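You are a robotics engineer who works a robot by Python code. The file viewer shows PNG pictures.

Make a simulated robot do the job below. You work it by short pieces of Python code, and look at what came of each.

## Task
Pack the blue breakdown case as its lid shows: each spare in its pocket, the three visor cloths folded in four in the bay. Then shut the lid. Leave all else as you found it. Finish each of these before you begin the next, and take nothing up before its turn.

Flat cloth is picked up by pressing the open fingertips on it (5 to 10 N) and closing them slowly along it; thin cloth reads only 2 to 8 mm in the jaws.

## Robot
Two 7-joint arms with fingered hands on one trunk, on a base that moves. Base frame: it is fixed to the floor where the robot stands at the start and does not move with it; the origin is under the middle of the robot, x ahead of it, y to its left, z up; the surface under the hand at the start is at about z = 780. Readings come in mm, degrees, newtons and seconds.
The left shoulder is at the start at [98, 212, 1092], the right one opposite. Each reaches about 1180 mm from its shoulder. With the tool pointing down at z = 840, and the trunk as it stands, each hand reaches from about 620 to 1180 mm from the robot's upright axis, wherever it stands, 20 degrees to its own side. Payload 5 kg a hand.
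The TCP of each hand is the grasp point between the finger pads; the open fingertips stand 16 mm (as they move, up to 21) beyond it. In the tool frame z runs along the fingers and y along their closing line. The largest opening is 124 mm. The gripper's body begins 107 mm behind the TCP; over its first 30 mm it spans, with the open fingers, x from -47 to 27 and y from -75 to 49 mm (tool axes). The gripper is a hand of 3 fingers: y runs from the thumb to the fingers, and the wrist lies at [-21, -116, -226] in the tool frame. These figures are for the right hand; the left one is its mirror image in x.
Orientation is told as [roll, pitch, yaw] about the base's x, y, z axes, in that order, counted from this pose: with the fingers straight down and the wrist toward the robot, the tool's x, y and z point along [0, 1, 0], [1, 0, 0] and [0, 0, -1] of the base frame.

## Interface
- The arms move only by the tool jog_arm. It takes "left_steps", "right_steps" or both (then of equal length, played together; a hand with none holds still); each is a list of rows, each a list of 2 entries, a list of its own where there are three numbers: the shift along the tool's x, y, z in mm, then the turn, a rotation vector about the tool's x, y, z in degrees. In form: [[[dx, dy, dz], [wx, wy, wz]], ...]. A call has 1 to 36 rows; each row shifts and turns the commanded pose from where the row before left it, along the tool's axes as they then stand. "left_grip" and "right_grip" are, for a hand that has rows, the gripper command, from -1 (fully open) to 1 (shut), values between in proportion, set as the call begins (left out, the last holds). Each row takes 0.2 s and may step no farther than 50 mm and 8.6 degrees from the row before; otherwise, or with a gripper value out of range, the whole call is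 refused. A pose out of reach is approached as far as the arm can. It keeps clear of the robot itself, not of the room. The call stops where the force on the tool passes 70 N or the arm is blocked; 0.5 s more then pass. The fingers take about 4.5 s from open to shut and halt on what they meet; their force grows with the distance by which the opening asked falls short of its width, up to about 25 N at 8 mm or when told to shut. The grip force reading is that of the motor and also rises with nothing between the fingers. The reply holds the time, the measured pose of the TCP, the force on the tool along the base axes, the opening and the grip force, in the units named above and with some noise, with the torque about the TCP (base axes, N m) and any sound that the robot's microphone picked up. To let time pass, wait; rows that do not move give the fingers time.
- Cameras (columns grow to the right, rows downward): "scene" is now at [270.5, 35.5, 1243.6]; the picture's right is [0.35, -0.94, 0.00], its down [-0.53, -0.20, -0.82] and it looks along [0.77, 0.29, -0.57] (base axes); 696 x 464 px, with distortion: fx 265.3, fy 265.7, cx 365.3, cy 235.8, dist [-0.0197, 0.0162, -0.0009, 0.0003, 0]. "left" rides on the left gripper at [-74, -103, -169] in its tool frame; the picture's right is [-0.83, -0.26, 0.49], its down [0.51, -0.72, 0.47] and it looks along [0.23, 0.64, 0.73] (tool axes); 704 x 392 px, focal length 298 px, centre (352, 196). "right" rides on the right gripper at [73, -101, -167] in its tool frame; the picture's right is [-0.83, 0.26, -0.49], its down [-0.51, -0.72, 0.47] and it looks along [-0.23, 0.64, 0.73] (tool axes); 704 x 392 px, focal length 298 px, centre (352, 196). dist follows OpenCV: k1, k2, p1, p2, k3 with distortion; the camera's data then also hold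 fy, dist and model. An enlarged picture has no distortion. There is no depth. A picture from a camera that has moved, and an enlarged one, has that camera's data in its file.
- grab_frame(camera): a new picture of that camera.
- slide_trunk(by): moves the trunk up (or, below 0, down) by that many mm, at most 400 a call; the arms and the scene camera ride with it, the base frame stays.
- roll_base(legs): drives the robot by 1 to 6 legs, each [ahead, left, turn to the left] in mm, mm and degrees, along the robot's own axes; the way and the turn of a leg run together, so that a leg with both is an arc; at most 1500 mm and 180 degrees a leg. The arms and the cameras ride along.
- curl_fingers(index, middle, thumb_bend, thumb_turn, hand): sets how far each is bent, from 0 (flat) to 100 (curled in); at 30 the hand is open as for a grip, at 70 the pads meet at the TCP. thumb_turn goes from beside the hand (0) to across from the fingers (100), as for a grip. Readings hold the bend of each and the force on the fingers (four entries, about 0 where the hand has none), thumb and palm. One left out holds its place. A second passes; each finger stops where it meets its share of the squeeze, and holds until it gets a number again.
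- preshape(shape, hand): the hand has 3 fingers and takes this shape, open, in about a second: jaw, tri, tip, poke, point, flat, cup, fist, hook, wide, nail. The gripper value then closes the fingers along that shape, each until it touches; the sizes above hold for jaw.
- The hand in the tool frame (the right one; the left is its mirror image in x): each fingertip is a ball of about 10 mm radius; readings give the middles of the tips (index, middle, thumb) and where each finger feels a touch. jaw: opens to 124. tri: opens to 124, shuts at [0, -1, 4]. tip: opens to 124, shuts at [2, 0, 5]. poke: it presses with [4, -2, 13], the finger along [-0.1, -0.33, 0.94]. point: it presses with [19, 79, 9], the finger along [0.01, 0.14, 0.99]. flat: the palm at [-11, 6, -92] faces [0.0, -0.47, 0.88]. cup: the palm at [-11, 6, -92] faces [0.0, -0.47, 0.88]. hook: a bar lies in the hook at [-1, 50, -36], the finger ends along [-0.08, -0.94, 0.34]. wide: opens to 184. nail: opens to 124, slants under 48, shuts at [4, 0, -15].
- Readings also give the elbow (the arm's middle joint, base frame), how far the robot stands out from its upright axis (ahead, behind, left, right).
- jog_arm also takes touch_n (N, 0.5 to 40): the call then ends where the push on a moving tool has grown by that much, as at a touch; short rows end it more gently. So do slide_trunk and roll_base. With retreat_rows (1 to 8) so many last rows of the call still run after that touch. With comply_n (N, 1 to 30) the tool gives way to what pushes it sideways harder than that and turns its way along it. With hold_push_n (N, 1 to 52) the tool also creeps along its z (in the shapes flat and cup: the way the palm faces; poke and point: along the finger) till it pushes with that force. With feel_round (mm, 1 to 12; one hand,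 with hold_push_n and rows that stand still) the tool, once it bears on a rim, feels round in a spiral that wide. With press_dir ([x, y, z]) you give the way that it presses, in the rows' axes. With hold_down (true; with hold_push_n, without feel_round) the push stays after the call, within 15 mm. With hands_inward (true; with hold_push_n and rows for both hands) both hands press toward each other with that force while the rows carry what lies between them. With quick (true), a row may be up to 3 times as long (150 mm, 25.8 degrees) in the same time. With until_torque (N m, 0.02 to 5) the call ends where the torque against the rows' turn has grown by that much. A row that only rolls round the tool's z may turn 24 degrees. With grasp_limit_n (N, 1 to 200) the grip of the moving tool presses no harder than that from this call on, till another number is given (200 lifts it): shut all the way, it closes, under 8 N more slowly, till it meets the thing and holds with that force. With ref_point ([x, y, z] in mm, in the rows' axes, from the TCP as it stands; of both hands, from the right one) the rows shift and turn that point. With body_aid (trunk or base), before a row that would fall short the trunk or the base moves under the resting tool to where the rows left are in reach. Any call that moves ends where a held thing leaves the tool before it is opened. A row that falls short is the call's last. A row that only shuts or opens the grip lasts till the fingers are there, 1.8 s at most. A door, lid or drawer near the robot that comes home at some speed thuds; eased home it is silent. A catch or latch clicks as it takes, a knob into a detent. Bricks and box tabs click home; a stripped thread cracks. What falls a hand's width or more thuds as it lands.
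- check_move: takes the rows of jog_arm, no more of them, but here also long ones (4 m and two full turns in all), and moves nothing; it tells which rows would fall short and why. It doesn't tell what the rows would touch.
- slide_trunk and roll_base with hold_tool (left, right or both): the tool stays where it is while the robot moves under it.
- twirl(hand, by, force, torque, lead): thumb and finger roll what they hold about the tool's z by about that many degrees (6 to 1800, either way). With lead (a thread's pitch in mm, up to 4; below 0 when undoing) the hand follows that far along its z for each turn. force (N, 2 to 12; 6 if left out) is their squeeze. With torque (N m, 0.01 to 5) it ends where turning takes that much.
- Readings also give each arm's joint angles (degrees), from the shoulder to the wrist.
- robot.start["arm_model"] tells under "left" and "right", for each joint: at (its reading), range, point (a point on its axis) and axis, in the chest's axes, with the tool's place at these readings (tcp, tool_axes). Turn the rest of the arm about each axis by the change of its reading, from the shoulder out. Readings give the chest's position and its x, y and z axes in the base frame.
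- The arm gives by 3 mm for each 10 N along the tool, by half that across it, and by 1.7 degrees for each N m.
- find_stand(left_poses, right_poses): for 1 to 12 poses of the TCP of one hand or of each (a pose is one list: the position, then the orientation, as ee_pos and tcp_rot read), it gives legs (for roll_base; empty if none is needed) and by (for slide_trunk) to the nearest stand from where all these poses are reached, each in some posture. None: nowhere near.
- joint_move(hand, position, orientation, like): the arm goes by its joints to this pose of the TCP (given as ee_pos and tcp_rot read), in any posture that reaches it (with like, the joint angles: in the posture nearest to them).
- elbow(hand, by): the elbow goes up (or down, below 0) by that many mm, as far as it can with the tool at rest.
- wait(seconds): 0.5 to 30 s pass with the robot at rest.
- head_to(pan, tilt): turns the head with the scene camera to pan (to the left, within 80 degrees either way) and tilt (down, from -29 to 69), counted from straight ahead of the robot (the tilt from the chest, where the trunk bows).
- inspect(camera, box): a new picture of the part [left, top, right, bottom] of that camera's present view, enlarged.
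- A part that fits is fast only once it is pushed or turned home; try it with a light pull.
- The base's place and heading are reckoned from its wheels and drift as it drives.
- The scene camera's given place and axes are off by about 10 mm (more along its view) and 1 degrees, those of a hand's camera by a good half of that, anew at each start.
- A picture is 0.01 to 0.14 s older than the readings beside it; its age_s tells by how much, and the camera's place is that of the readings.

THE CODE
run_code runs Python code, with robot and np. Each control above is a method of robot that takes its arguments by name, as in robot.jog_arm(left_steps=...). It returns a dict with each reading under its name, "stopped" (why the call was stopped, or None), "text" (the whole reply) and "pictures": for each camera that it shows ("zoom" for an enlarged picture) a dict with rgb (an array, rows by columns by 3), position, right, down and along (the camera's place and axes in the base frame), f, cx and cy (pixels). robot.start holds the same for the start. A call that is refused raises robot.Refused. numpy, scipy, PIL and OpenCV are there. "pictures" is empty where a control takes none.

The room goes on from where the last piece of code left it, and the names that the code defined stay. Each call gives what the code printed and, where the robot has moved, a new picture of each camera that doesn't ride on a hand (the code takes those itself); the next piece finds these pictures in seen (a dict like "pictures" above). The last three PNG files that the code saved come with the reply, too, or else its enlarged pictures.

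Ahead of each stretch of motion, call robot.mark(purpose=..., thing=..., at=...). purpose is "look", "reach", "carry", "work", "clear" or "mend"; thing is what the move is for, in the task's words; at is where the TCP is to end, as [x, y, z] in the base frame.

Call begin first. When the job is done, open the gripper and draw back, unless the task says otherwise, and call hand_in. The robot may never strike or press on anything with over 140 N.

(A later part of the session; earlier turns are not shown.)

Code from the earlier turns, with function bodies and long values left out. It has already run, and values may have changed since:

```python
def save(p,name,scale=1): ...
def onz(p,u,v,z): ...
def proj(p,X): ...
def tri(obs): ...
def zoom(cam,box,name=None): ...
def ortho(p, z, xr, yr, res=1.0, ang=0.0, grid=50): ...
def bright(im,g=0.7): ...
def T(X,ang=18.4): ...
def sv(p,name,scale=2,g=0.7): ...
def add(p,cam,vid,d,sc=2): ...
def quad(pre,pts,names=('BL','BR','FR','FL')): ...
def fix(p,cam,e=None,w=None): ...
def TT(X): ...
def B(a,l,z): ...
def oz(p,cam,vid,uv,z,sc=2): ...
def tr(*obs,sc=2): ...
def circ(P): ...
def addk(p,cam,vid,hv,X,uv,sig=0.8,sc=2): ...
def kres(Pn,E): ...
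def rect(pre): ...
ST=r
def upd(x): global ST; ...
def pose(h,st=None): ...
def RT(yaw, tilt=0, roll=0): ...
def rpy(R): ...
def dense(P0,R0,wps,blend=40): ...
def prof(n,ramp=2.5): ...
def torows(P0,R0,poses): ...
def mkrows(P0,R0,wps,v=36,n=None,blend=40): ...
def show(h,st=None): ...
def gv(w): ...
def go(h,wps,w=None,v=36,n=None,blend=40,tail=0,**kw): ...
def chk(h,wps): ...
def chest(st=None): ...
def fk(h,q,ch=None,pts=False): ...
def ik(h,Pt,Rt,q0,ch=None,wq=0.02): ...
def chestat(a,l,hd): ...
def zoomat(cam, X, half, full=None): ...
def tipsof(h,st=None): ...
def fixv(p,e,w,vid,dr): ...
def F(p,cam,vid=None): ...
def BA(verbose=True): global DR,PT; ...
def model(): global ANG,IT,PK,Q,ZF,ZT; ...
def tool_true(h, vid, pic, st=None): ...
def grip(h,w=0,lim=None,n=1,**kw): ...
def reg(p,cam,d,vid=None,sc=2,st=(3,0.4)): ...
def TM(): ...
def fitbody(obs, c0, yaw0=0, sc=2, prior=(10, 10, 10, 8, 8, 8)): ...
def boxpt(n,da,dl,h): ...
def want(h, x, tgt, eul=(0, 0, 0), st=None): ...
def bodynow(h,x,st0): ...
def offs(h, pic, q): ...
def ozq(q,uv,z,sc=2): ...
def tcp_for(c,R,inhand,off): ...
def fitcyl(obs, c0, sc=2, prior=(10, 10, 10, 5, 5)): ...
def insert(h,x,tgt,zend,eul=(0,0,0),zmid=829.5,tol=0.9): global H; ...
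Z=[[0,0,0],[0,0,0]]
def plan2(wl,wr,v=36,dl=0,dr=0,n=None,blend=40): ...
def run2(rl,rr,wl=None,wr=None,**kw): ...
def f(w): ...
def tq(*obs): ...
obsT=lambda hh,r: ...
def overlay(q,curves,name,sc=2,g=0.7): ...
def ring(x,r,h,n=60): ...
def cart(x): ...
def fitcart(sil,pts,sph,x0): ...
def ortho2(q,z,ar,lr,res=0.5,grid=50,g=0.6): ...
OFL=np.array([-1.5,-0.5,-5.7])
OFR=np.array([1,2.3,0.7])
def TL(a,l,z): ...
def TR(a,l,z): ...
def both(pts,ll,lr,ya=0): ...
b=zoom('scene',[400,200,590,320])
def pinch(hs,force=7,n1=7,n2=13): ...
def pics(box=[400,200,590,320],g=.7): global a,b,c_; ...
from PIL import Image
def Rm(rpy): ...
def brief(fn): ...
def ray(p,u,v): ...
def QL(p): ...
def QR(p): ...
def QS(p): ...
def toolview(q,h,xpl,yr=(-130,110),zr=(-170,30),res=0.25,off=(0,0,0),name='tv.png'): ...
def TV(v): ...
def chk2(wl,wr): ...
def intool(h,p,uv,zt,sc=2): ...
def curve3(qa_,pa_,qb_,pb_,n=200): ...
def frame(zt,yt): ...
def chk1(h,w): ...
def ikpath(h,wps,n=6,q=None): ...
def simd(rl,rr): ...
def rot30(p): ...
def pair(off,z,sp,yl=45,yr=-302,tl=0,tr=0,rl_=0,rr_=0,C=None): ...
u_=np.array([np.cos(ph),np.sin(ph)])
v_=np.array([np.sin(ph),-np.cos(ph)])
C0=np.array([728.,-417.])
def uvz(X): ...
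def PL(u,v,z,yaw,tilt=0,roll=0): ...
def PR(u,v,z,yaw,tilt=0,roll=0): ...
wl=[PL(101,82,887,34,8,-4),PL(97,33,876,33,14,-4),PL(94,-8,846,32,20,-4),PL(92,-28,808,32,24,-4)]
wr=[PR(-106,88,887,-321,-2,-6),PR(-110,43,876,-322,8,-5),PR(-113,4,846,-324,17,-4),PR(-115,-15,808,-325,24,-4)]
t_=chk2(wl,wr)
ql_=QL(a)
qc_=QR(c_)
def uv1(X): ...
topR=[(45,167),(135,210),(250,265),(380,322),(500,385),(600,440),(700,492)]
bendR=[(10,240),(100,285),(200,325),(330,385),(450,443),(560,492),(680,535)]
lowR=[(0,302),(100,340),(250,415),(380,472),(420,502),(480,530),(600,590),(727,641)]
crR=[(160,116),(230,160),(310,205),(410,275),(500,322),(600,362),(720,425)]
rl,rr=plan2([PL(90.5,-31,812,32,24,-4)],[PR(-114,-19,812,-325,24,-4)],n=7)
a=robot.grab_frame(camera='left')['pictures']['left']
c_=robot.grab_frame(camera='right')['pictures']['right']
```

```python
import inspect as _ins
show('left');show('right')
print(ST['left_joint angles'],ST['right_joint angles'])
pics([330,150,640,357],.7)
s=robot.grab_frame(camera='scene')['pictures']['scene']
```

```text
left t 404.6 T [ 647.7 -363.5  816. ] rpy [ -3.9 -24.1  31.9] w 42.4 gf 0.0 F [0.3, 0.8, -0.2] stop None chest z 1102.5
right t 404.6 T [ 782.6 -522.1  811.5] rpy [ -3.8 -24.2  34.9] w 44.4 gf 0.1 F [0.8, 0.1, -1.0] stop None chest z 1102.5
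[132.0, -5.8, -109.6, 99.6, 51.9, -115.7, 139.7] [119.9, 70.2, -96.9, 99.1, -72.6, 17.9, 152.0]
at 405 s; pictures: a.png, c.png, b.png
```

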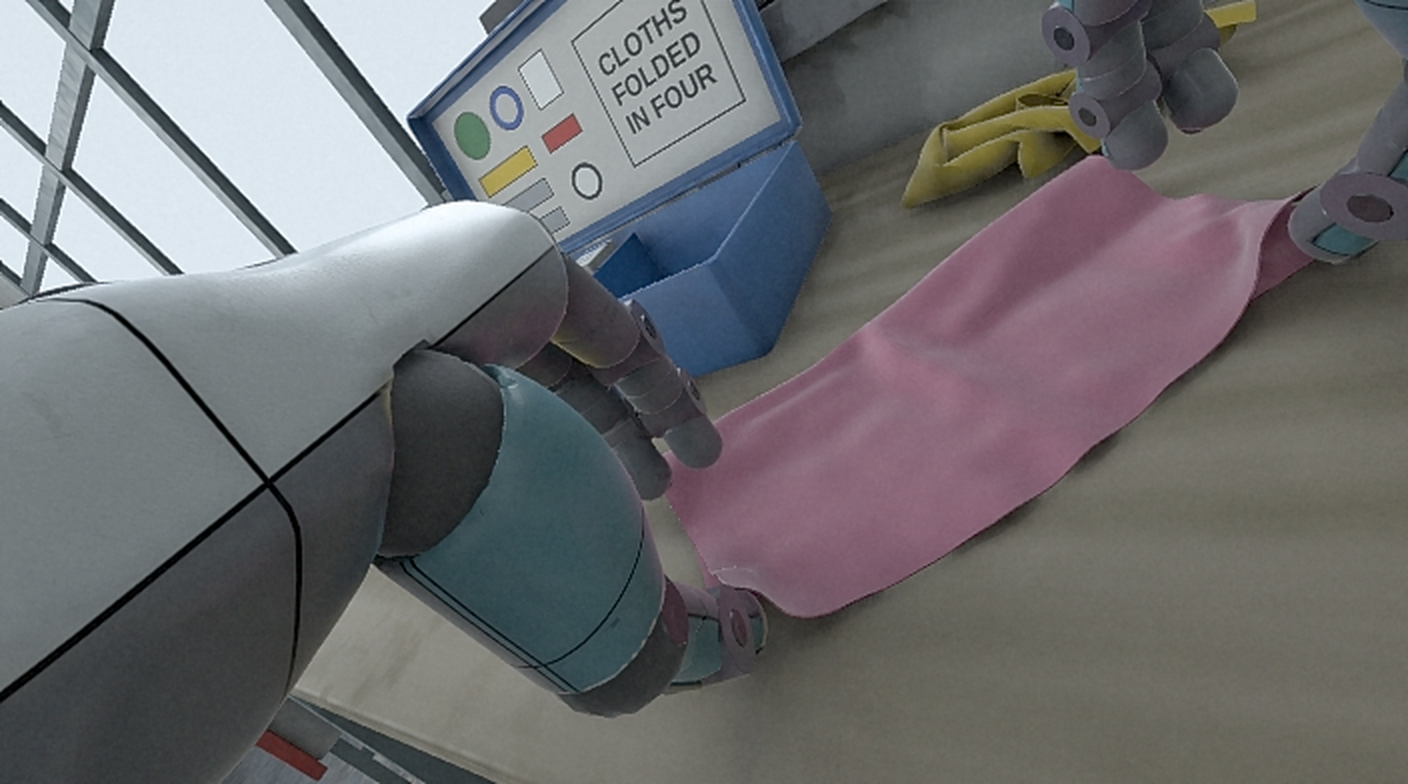

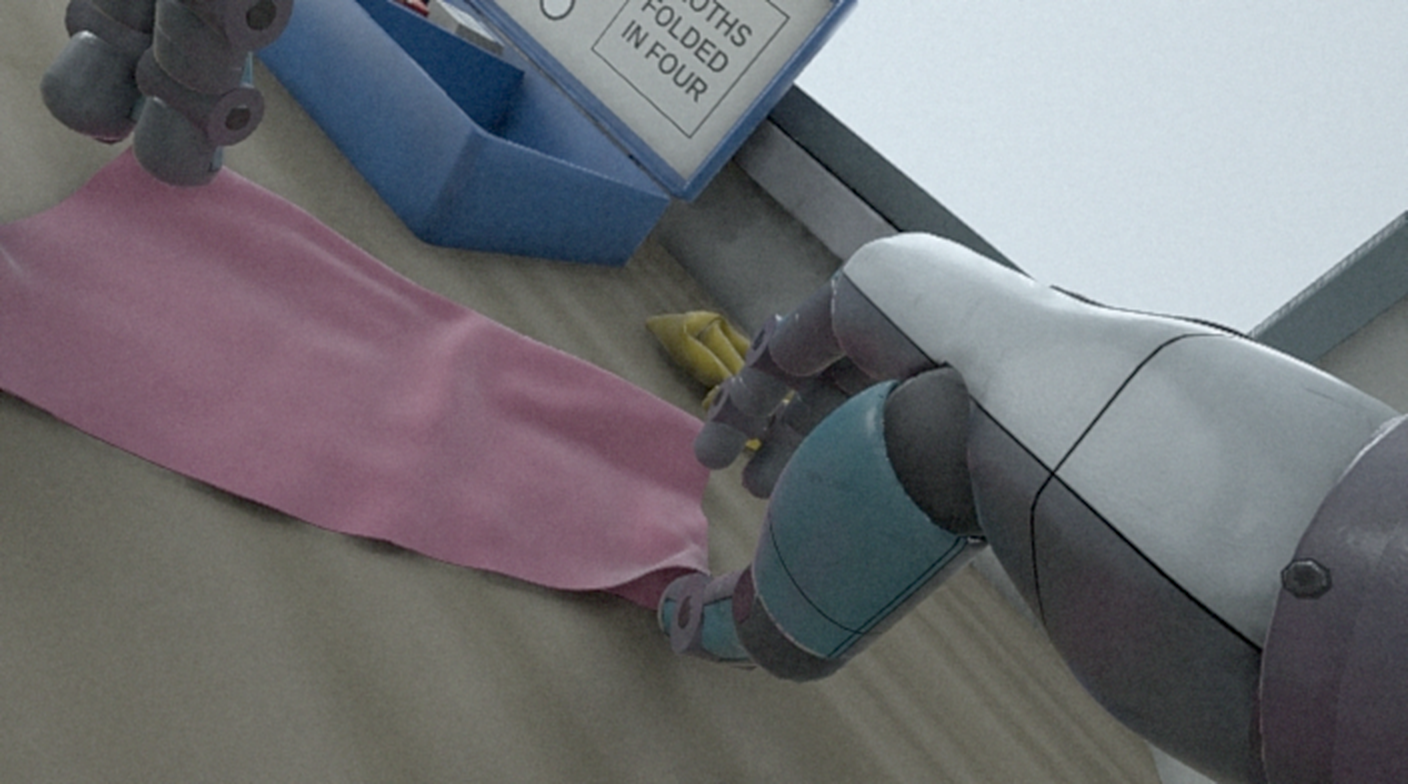

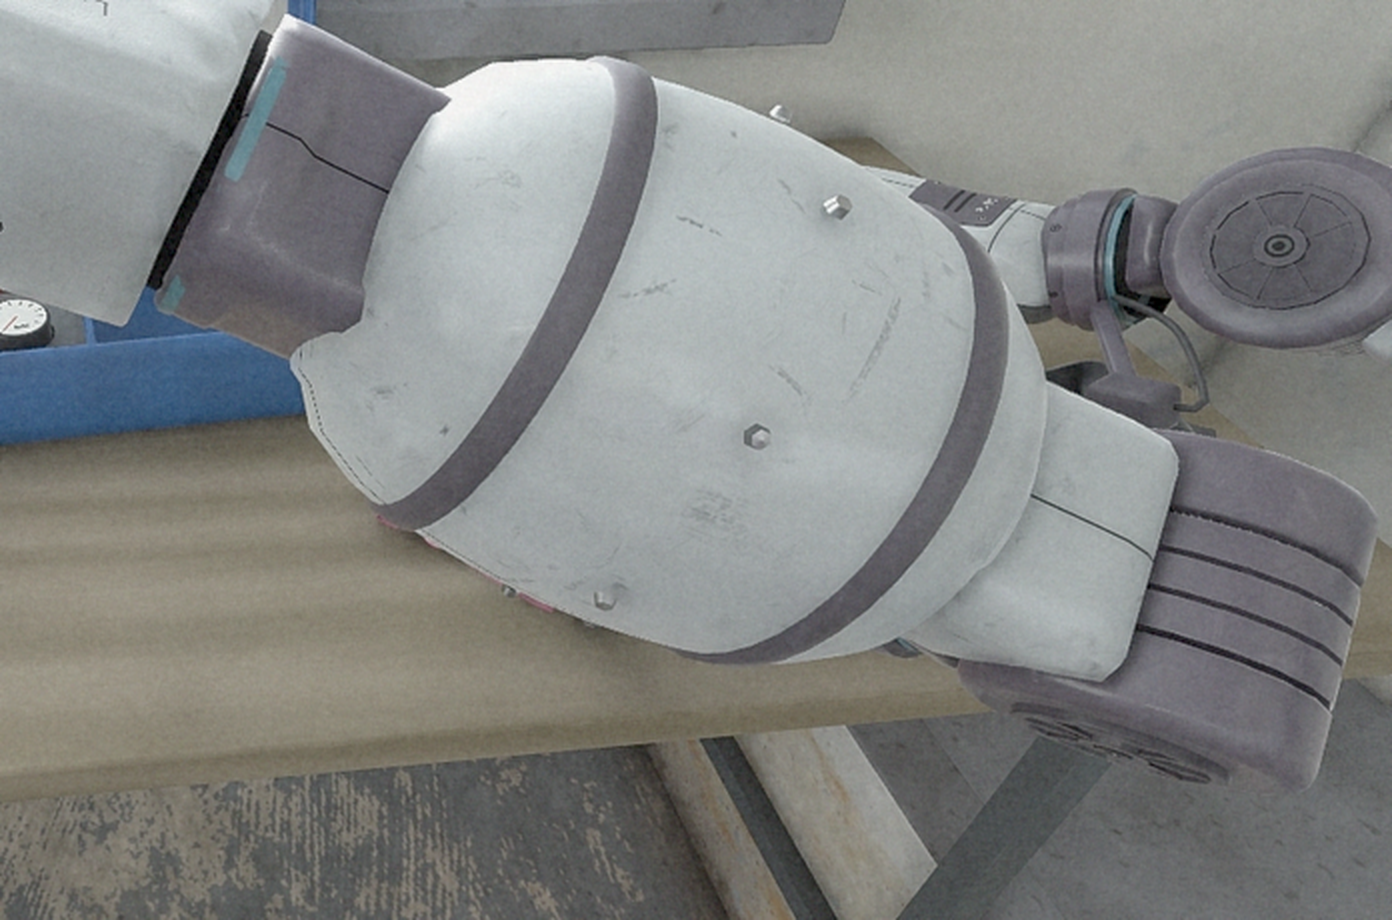

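```python
am=robot.start['arm_model']
for h in ('left','right'):
    print(h,[ (j['range']) for j in am[h]['joints']] if 'joints' in am[h] else am[h])
wl=[PL(95,-85,825,32,24,-4),PL(80,-60,890,10,12,0),PL(10,45,880,-52,0,3),PL(-16,56,796,-52,0,3)]
wr=[PR(-125,-75,822,-325,24,-4),PR(-125,-70,885,-300,10,0),PR(-40,-30,880,-250,0,2),PR(-16,-20,830,-232,0,3),PR(-16,-20,796,-232,0,3)]
print(chk1('left',wl));ql=ikpath('left',wl)
print(chk1('right',wr));qr=ikpath('right',wr)
```

```text
left {'at': [130.98, 76.5, -53.83, 126.59, 86.98, -98.12, 47.79], 'range': [[-66.0, 170.0], [-23.0, 147.0], [-147.0, 147.0], [2.0, 144.0], [-164.0, 164.0], [-115.0, 115.0], [-172.0, 172.0]], 'point': [[20.0, 127.9, 0.0], [20.0, 211.7, 0.0], [45.3, 351.3, 22.0], [111.7, 670.1, 107.7], [129.7, 590.9, 228.8], [147.7, 371.4, 432.9], [200.3, 371.5, 416.9]], 'axis': [[0.0, -1.0, 0.0], [-0.6558, 0.0, 0.7549], [-0.1762, -0.9724, -0.1531], [0.9626, -0.1378, -0.2332], [-0.0601, 0.7309, -0.6798], [-0.213, -0.6747, -0.7067], [-0.957, -0.0019, 0.2902]], 'slides': [False, False, False, False, False, False, False], 'tcp': [374.2, 350.3, 319.1], 'tool_axes': [[-0.0029, 1.0, -0.0032], [0.8077, 0.0042, 0.5896], [0.5896, -0.0009, -0.8077]]}
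right {'at': [130.45, 56.38, -63.99, 120.29, -105.77, 97.32, -121.11], 'range': [[-66.0, 170.0], [-23.0, 147.0], [-147.0, 147.0], [2.0, 144.0], [-164.0, 164.0], [-115.0, 115.0], [-172.0, 172.0]], 'point': [[20.0, -128.0, 0.0], [20.0, -211.7, 0.0], [80.5, -331.2, 51.6], [231.8, -592.2, 201.3], [254.8, -489.0, 301.6], [264.8, -233.8, 459.6], [317.3, -233.9, 443.2]], 'axis': [[0.0, -1.0, 0.0], [0.6488, 0.0, -0.7609], [0.4213, -0.8327, 0.3593], [-0.861, -0.2428, 0.447], [0.0335, 0.8497, 0.5262], [-0.2544, 0.5164, -0.8177], [0.9544, -0.0026, -0.2986]], 'slides': [False, False, False, False, False, False, False], 'tcp': [490.3, -213.1, 343.7], 'tool_axes': [[0.0024, 1.0, -0.0011], [0.8128, -0.0013, 0.5825], [0.5825, -0.0023, -0.8128]]}
every row is in reach
   [ 138.  -12. -112.  100.   62. -114.  146.] 0.0
   [ 144.    0. -106.  106.   61.  -96.  122.] 0.0
   [ 138.   15. -104.   90.   78.  -49.   36.] 0.0
   [ 132.   12. -106.   84.   74.  -44.   35.] 0.0
every row is in reach
   [118.  76. -94. 101. -66.  21. 143.] 0.0
   [124.  66. -88.  84. -53.  60. 123.] 0.0
   [126.  49. -89.  76. -53.  92.  93.] 0.0
   [124.  44. -91.  74. -55.  98.  80.] 0.0
   [122.  43. -92.  73. -56.  96.  78.] 0.0
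at 405 s; pictures: scene
```

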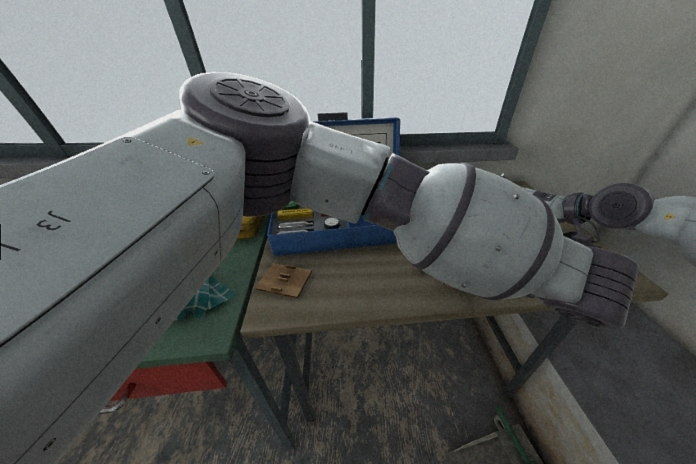

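```python
def fac(C,z,psi,sp=76,t=0,rl_=-1,rr_=-4,wind=-180,tl=None,tr=None):
    # facing hands; t>0: tips lean toward the left hand's thumb side (to the left)
    vv=np.array([np.cos(np.radians(psi+90)),np.sin(np.radians(psi+90))]);C=np.array(C,float)
    return (TL(*(C+vv*sp/2),z),RT(psi,-t if tl is None else tl,rl_)),(TR(*(C-vv*sp/2),z),RT(psi+wind,t if tr is None else tr,rr_))
Cm=C0-16*u_+18*v_
for sp in (70,76,82):
    seq=[fac(Cm,830,-52,sp),fac(Cm,796,-52,sp),fac(Cm,930,-55,sp),fac((880,-420),920,-87,sp),fac((882,-300),890,-87,sp),fac((885,-185),830,-87,sp,15)]
    wl=[PL(95,-85,825,32,24,-4),PL(80,-60,890,10,12,0),PL(50,55,880,-45,0,0)]+[s_[0] for s_ in seq]
    wr=[PR(-125,-75,822,-325,24,-4),PR(-125,-70,885,-300,10,0),PR(-60,-30,880,-250,0,-2)]+[s_[1] for s_ in seq]
    print(sp);print(chk2(wl[:5],wr[:5]));print(chk2(wl,wr))
ql=ikpath('left',wl);qr=ikpath('right',wr)
```

```text
70
every row is in reach
every row is in reach
76
every row is in reach
left hand would fall short: row 7 (row 7: the arm is stretched; short by 3.0 mm and 1.0 degrees; another posture of the arm reaches the last pose; with body_aid the robot looks for a place from which the rows are in reach)
82
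every row is in reach
left hand would fall short: row 7 (row 7: the arm is stretched; short by 5.0 mm and 1.0 degrees; another posture of the arm reaches the last pose; with body_aid the robot looks for a place from which the rows are in reach)
   [ 138.  -12. -112.  100.   62. -114.  146.] 0.0
   [ 144.    0. -106.  106.   61.  -96.  122.] 0.0
   [ 139.   19. -105.   97.   75.  -50.   47.] 0.0
   [ 133.   13. -104.   83.   81.  -45.   31.] 0.0
   [ 131.   13. -105.   83.   79.  -43.   32.] 0.0
   [138.  13. -99.  81.  90. -51.  22.] 0.0
   [129. -15. -80.   9. 113. -75. -60.] 3.6
   [125.   7. -82.  42. 112. -71. -51.] 0.0
   [125.  13. -89.  46. 106. -76. -50.] 0.0
   [118.  76. -94. 101. -66.  21. 143.] 0.0
   [124.  66. -88.  84. -53.  60. 123.] 0.0
   [126.  50. -88.  75. -53.  90.  89.] 0.0
   [123.  47. -89.  78. -55.  93.  76.] 0.0
   [120.  47. -90.  78. -56.  91.  75.] 0.0
   [129.  48. -87.  79. -52.  97.  84.] 0.0
   [129.  40. -88.  65. -55.  81. 103.] 0.0
   [128.  35. -90.  70. -57.  72. 111.] 0.0
   [118.  30. -84.  69. -50.  62. 107.] 0.0
at 405 s; pictures: scene
```

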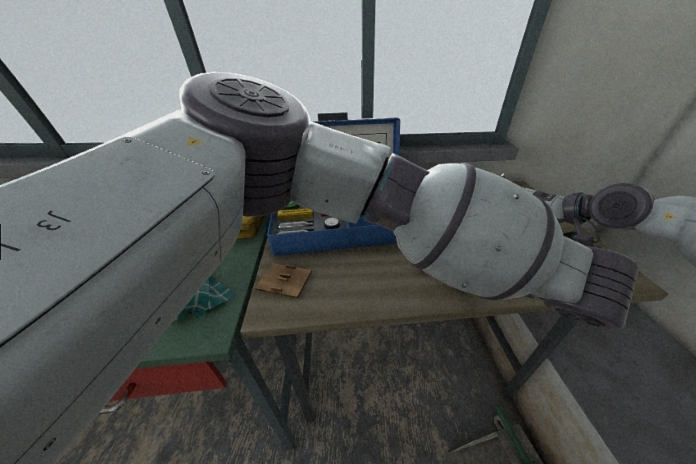

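```python
H=fac(Cm,862,-52,78)
wl=[PL(97,-88,822,32,24,-4),PL(90,-75,875,15,14,-2),PL(55,50,885,-40,0,0),H[0]]
wr=[PR(-122,-80,820,-325,24,-4),PR(-125,-78,875,-305,12,-2),PR(-80,-40,885,-255,0,-3),H[1]]
print(uv1(TT(pose('left')[0])+OFL),uv1(TT(pose('right')[0])+OFR))
rl,rr=plan2(wl,wr,v=34,blend=30)
print(len(rl),simd(rl,rr))
x=robot.check_move(left_steps=rl,right_steps=rr);print([l for l in x['text'].split('\n') if 'fingertips' not in l])
```

```text
[ 92.1 -31.9 810.3] [-115.3  -19.4  812.2]
19 [(209, 78), (213, 82), (218, 87), (217, 113), (216, 139), (214, 164), (209, 186), (200, 205), (192, 224), (185, 242), (178, 259), (172, 274), (167, 288), (160, 297), (137, 289), (103, 263), (84, 241), (79, 229), (78, 226)]
['every row is in reach']
at 405 s; pictures: scene
```

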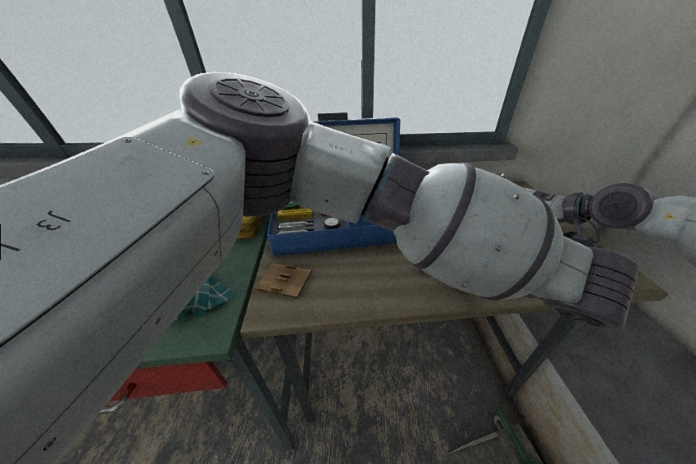

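```python
wl=[PL(97,-58,820,32,24,-4),PL(92,-45,872,15,14,-2),PL(60,60,882,-42,0,0),H[0]]
wr=[PR(-120,-48,821,-325,24,-4),PR(-122,-50,872,-305,12,-2),PR(-85,-32,882,-248,0,-3),H[1]]
rl,rr=plan2(wl,wr,v=32,blend=25)
x=robot.check_move(left_steps=rl,right_steps=rr);print(len(rl),simd(rl,rr)[-7:],[l for l in x['text'].split('\n') if 'fingertips' not in l])
if 'every row' in x['text']:
    robot.mark(purpose='reach',thing='pink visor cloth, middle line for the second fold',at=H[0][0].tolist())
    x=run2(rl,rr,50,50)
    pics([380,200,590,340],.7)
```

```text
19 [(178, 311), (174, 322), (153, 312), (114, 280), (86, 247), (79, 231), (78, 226)] ['every row is in reach']
left t 408.8 T [ 784.5 -393.9  868.1] rpy [ -1.1   0.3 -52.1] w 48.2 gf 0.0 F [0.4, 0.8, -0.8] stop None chest z 1103.2
right t 408.8 T [ 721.2 -444.9  860.9] rpy [ -3.9   0.2 127.8] w 49.6 gf 0.0 F [-0.1, -0.2, -1.1] stop None chest z 1103.2
at 409 s; pictures: scene, a.png, c.png, b.png
```

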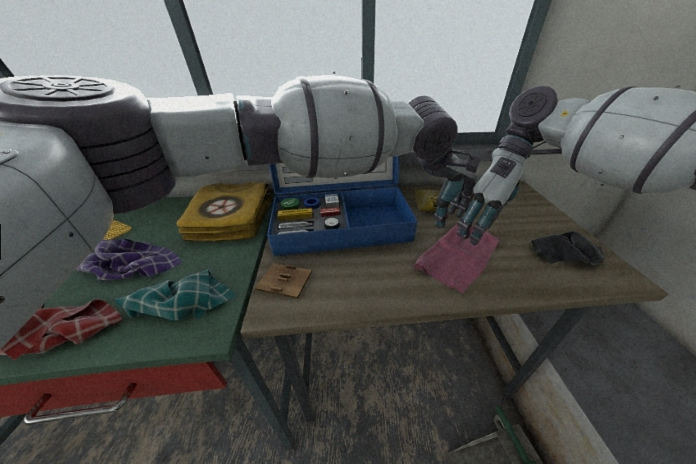

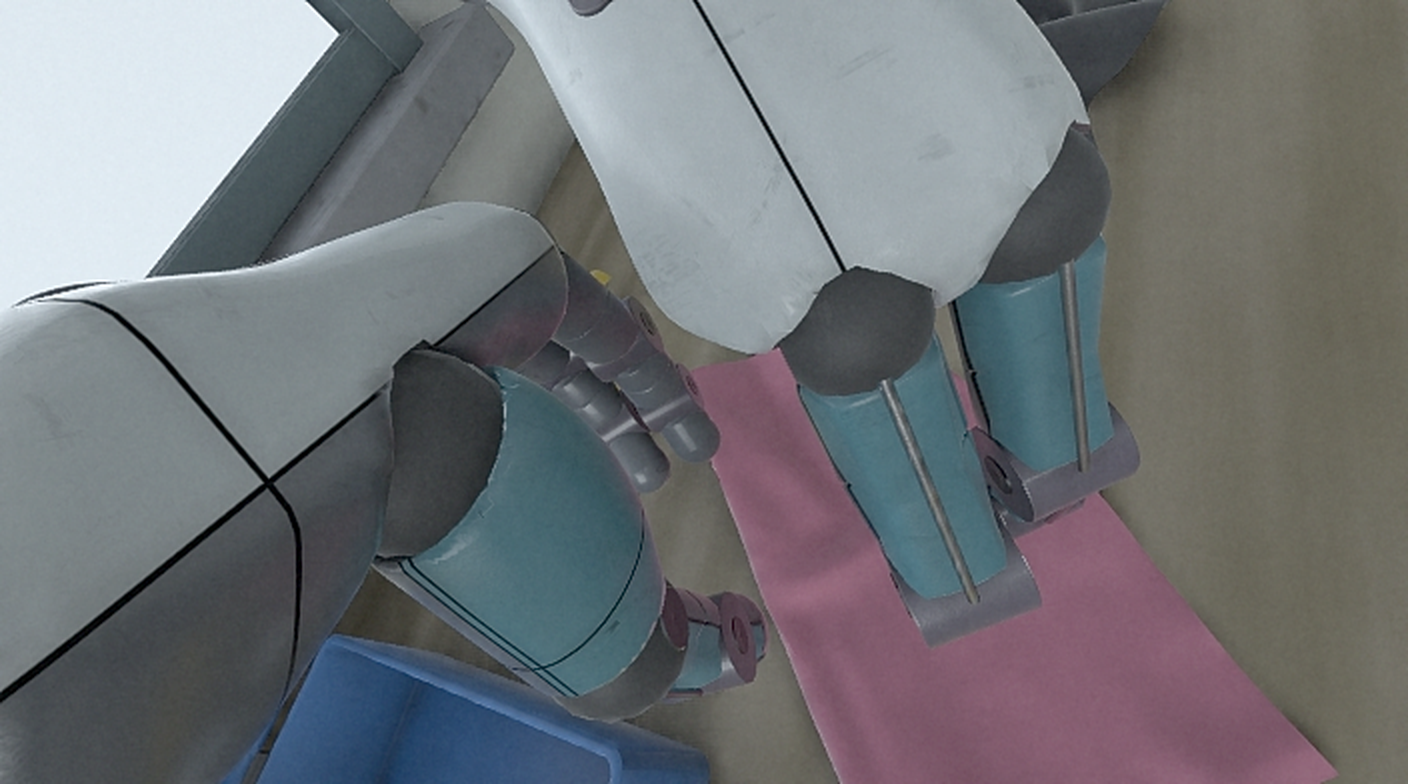

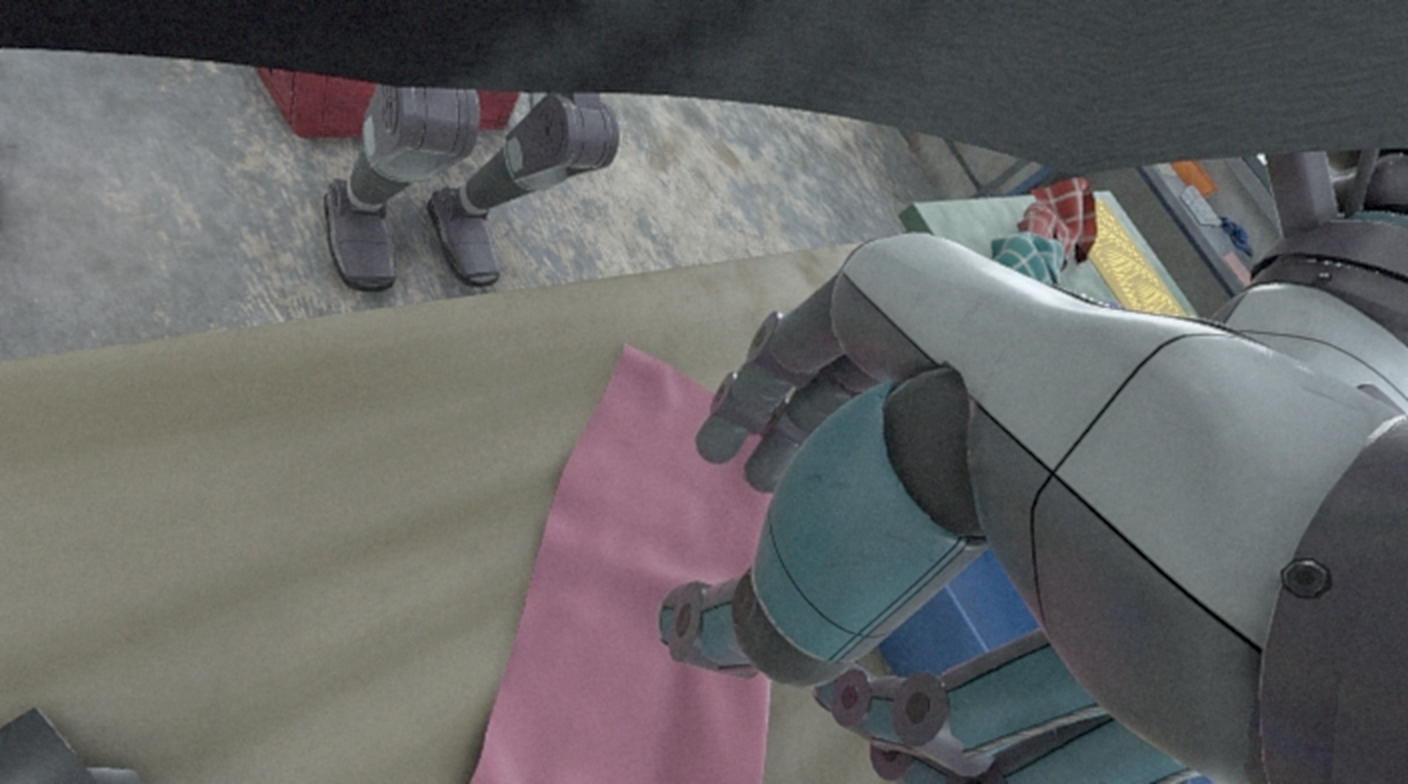

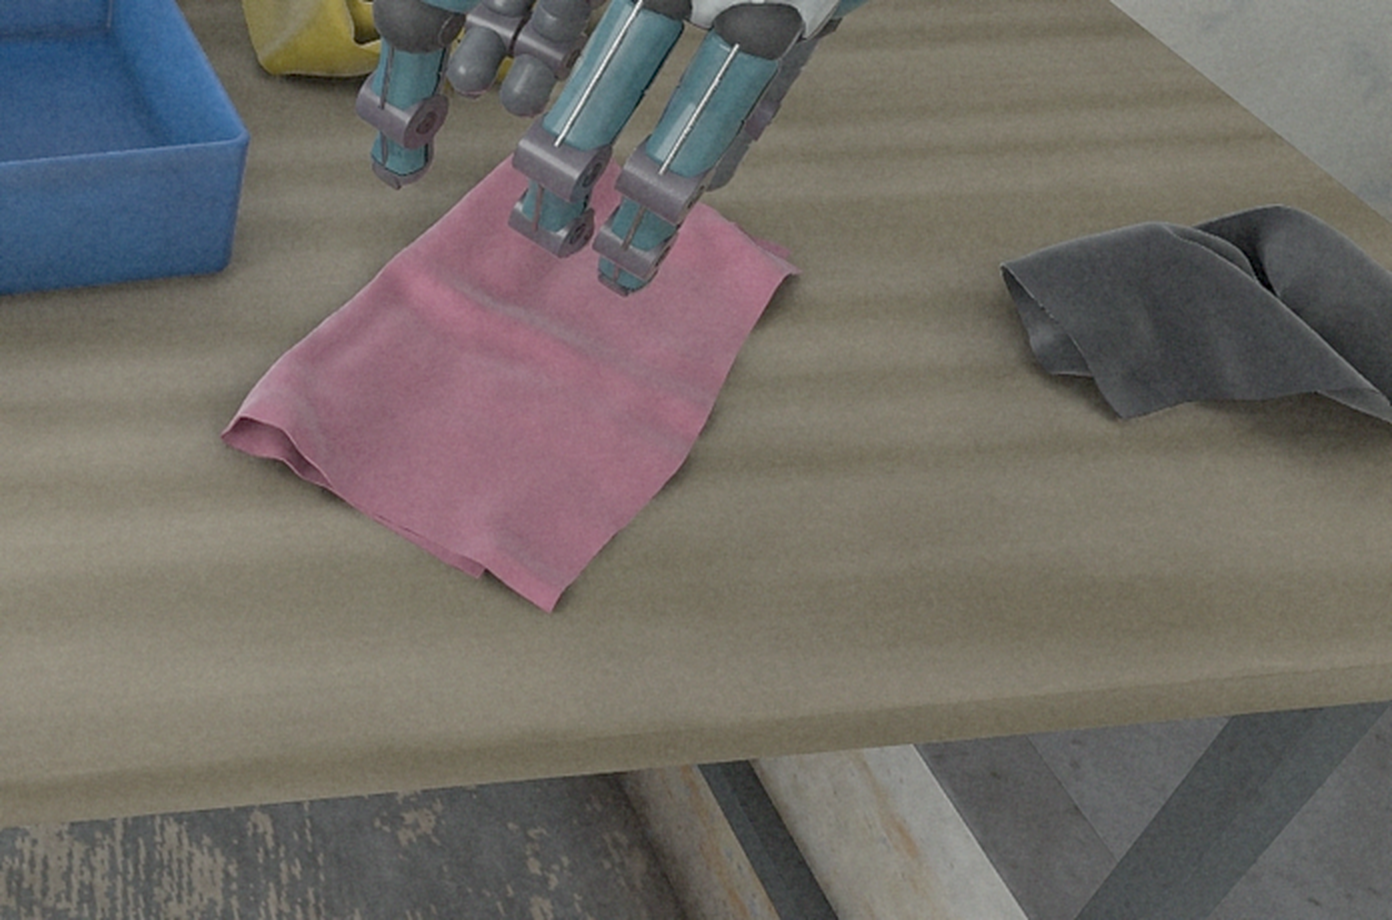

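```python
qs=QS(b);qa=QL(a);qc=QR(c_)
for n_,uv,z in [('creaseL',(222,436),783),('botL',(478,576),781),('topL',(553,611),782),('edge',(690,452),783),('topR',(799,272),786),('botR',(783,247),781),('crease mid',(385,270),784),('crease2',(510,158),784)]:
    print(n_,uv1(ozq(qs,uv,z)))
print('L cam crease R',uv1(ozq(qa,(692,370),784)),uv1(ozq(qa,(840,780),784)),uv1(ozq(qa,(1100,492),784)),uv1(ozq(qa,(1335,770),784)))
print('R cam topL',uv1(ozq(qc,(626,345),782)),uv1(ozq(qc,(566,468),783)),uv1(ozq(qc,(474,775),783)),uv1(ozq(qc,(768,750),784)))
Image.fromarray(ortho2(qs,783,(600,900),(-600,-250),0.35,50)).save('o.png')
```

```text
creaseL [118.1  55.3 783. ]
botL [106.9 -43.6 781. ]
topL [103.  -68.9 782. ]
edge [  3.4 -65.6 783. ]
topR [-120.3  -48.6  786. ]
botR [-138.6  -35.2  781. ]
crease mid [ -3.5  68.2 784. ]
crease2 [-108.8   74.6  784. ]
L cam crease R [-147.9   63.1  784. ] [ 61.1  65.2 784. ] [ 10.5 -66.5 784. ] [101.1 -67.  784. ]
R cam topL [102.3 -67.9 782. ] [ 15.1 -66.7 783. ] [-106.9  -46.5  783. ] [-58.5  74.8 784. ]
at 409 s; pictures: o.png
```

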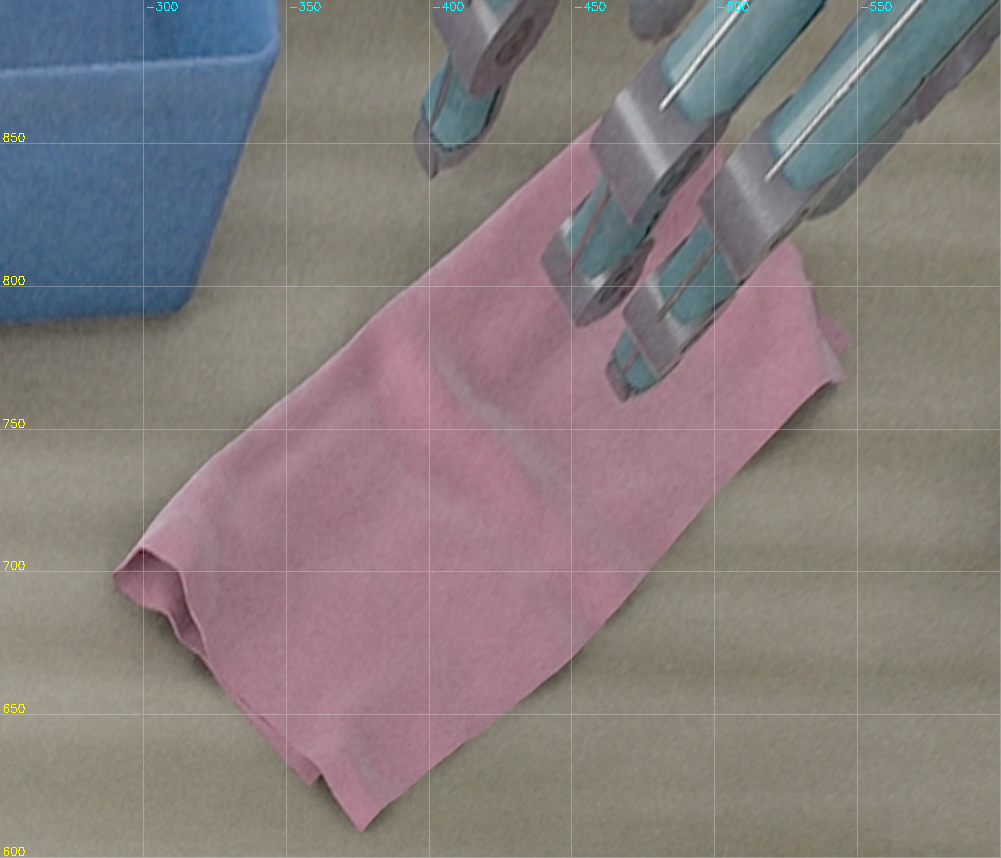

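```python
Cm=C0-17*u_+12*v_
G=fac(Cm,800,-51,72)
rl,rr=plan2([G[0]],[G[1]],v=22)
x=robot.check_move(left_steps=rl,right_steps=rr);print(len(rl),[l for l in x['text'].split('\n') if 'fingertips' not in l])
if 'every row' in x['text']:
    robot.mark(purpose='reach',thing='pink visor cloth, middle line for the second fold',at=G[0][0].tolist())
    x=run2(rl,rr,48,48)
    if abs(ST['left_ft_force'][2])<4 and abs(ST['right_ft_force'][2])<4 and np.hypot(*ST['left_ft_force'][:2])<3:
        robot.mark(purpose='work',thing='pinch up the pink visor cloth along its middle',at=G[0][0].tolist())
        pinch(['left','right'],7)
    pics([380,200,590,340],.7)
```

```text
6 ['every row is in reach']
left t 410.4 T [ 778.2 -400.5  804.8] rpy [ -0.8   0.  -51. ] w 47.5 gf 0.0 F [0.6, 0.3, -0.5] stop None chest z 1102.1
right t 410.4 T [ 719.  -446.9  799.2] rpy [ -4.2  -0.3 128.8] w 49.1 gf 0.0 F [0.4, 0.3, -0.6] stop None chest z 1102.1
left t 412.3 T [ 777.1 -400.6  799.7] rpy [ -0.7  -0.3 -51. ] w 48.2 gf 0.1 F [1.1, 0.0, 6.9] stop None chest z 1102.1
right t 412.3 T [ 718.1 -446.1  794.2] rpy [ -4.2  -0.7 128.8] w 47.9 gf 0.1 F [0.1, -0.2, 7.8] stop None chest z 1102.1
left t 417.3 T [ 776.8 -400.8  800. ] rpy [ -0.8  -0.1 -50.9] w 0.0 gf 25.1 F [2.0, -1.5, 6.7] stop None chest z 1102.1
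   [[-11.1, 3.7, 5.0], [15.3, 1.1, 3.0], [-1.1, -14.1, 4.2]] [0.1, 0.0, 0.1, 0.0, 1.3, 0.1]
right t 417.3 T [ 719.1 -444.5  794.2] rpy [ -4.3  -0.3 128.9] w 0.0 gf 25.5 F [0.1, 4.5, 7.4] stop None chest z 1102.1
   [[10.6, 3.0, 5.7], [-17.5, 3.7, 5.4], [-2.2, -11.2, 4.6]] [0.0, 0.1, 0.0, 0.1, 0.6, 0.1]
at 417 s; pictures: scene, a.png, c.png, b.png
```

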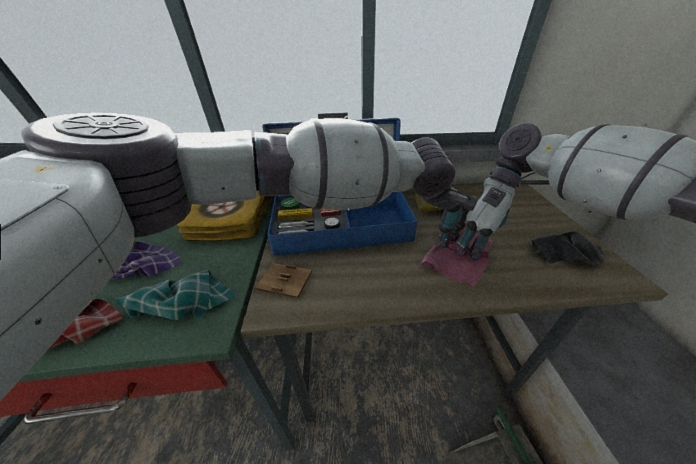

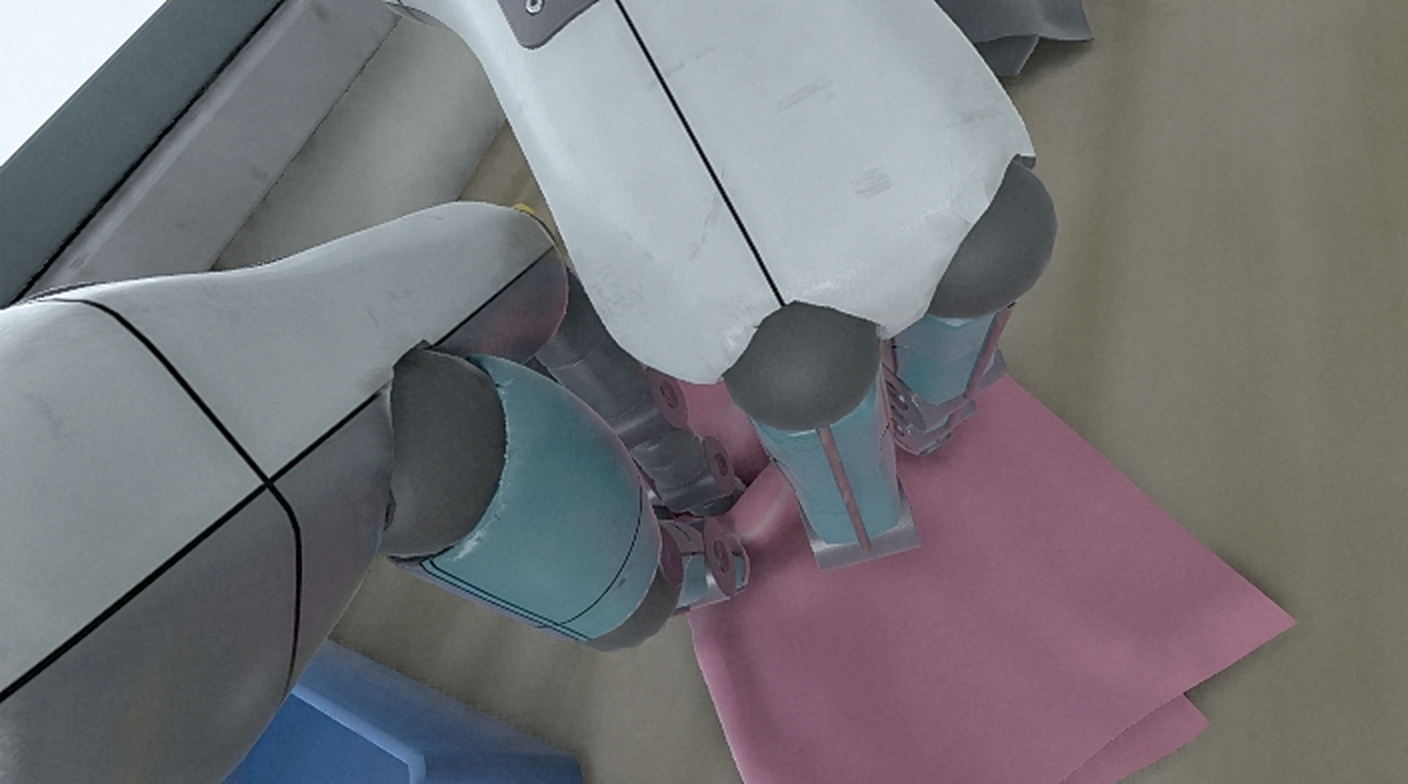

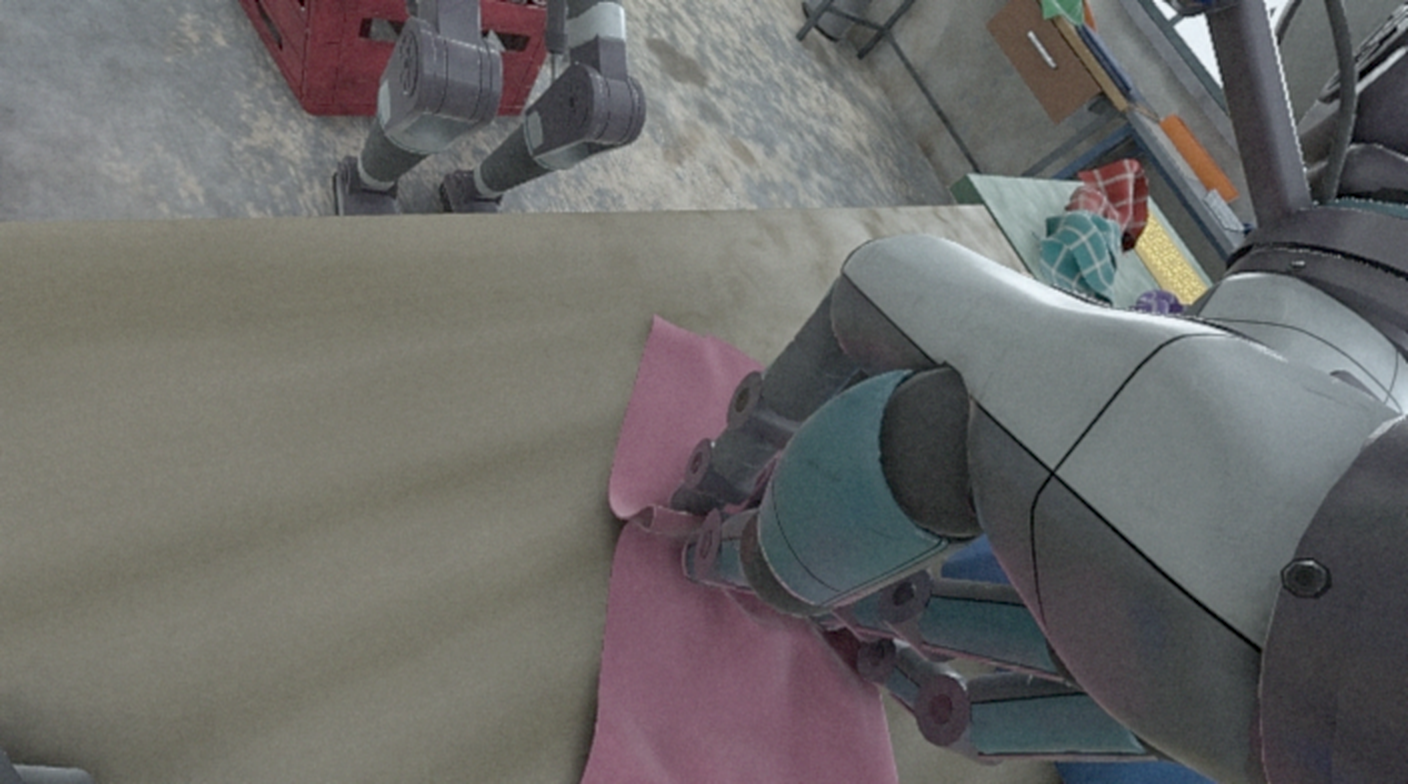

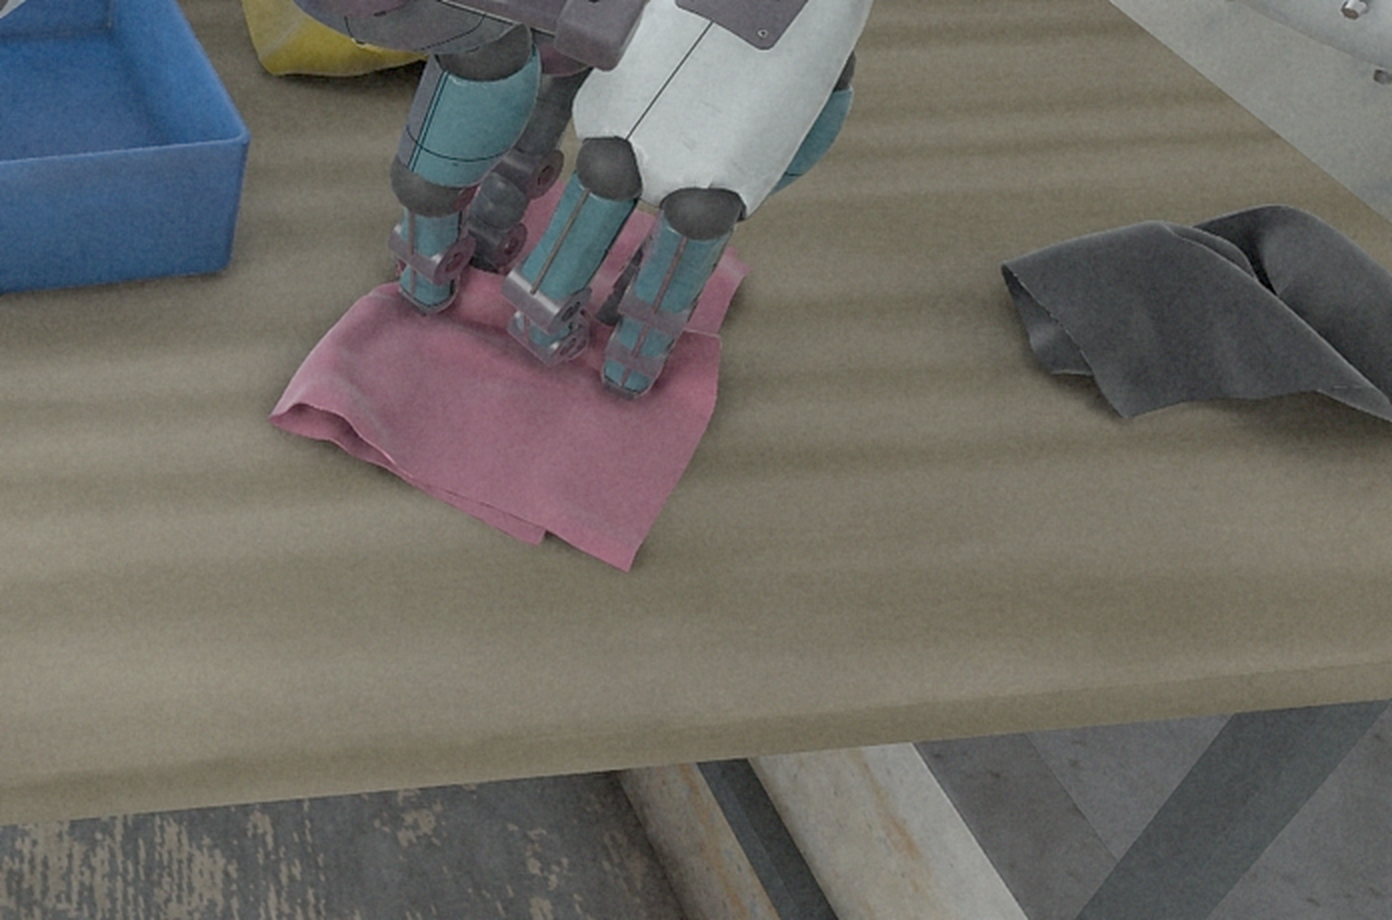

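```python
W1=fac(Cm,880,-51,74);W2=fac(Cm+[15,0],935,-56,75);W3=fac((862,-392),932,-84,75)
rl,rr=plan2([W1[0],W2[0],W3[0]],[W1[1],W2[1],W3[1]],n=20,blend=35)
x=robot.check_move(left_steps=rl,right_steps=rr);print(len(rl),simd(rl,rr),[l for l in x['text'].split('\n') if 'fingertips' not in l])
```

```text
20 [(69, 221), (70, 221), (70, 222), (71, 223), (72, 223), (73, 224), (74, 224), (74, 225), (74, 225), (74, 224), (74, 225), (73, 225), (73, 225), (72, 225), (73, 225), (73, 225), (73, 225), (74, 226), (75, 226), (75, 226)] ['every row is in reach']
at 417 s; pictures: scene
```

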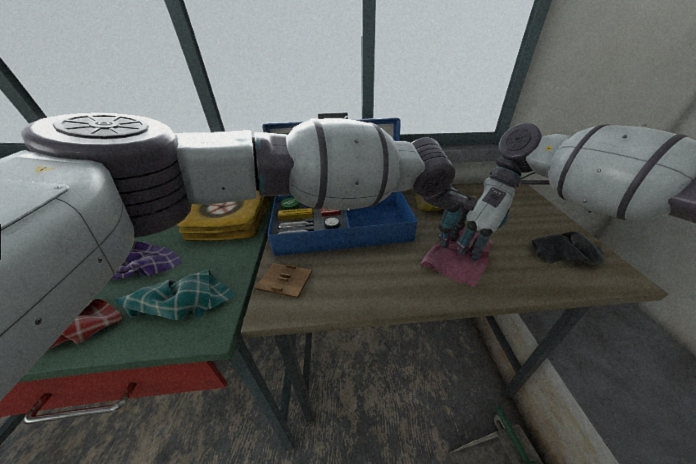

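```python
def parrows(fn,P,n,wts,blend=35):
    # P: list of parameter vectors (first = present); fn(p)->(left pose,right pose); both hands move as one body
    P=np.array(P,float);seg=[max(np.linalg.norm((P[i+1]-P[i])*wts),1e-3) for i in range(len(P)-1)]
    s=np.r_[0,np.cumsum(seg)]
    def lin(tt): return np.array([np.interp(tt,s,P[:,k]) for k in range(P.shape[1])])
    def at(t):
        for i in range(1,len(s)-1):
            b_=min(blend,seg[i-1]*.45,seg[i]*.45)
            if abs(t-s[i])<b_:
                u=(t-s[i]+b_)/(2*b_);return (1-u)**2*lin(s[i]-b_)+2*u*(1-u)*P[i]+u**2*lin(s[i]+b_)
        return lin(t)
    ps=[fn(at(t)) for t in np.minimum(prof(n),1)*s[-1]]
    return torows(*pose('left'),[p[0] for p in ps]),torows(*pose('right'),[p[1] for p in ps])
def facp(p): return fac(p[:2],p[2],p[3],p[4],tl=p[5],tr=p[6],rl_=p[7],rr_=p[8])
WF=np.array([1,1,1,3,1,3,3,3,3.])
Pf=[[*Cm,795,-51,72,0,0,-1,-4],[*Cm,885,-51,74,0,0,-1,-4],[Cm[0]+15,Cm[1],935,-56,75,0,0,-1,-4],[862,-395,932,-84,75,0,0,0,-5]]
rl,rr=parrows(facp,Pf,20,WF)
x=robot.check_move(left_steps=rl,right_steps=rr);print(simd(rl,rr)[::3],[l for l in x['text'].split('\n') if 'fingertips' not in l])
if 'every row' in x['text']:
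    robot.mark(purpose='carry',thing='pink visor cloth, folded in four, to the bay',at=facp(Pf[-1])[0][0].tolist())
    x=run2(rl+[Z]*2,rr+[Z]*2)
    pics([360,150,550,290],.7)
```

```text
[(72, 224), (73, 224), (74, 225), (75, 225), (75, 226), (75, 226), (75, 226)] ['every row is in reach']
left t 422.0 T [ 899.2 -392.   932.1] rpy [ -0.2   0.1 -84.3] w 0.0 gf 24.9 F [-3.6, -3.6, -0.5] stop None chest z 1102.7
right t 422.0 T [ 824.9 -401.4  926.4] rpy [-4.8  0.1 96.3] w 0.0 gf 25.1 F [4.4, 4.4, -1.0] stop None chest z 1102.7
at 423 s; pictures: scene, a.png, c.png, b.png
```

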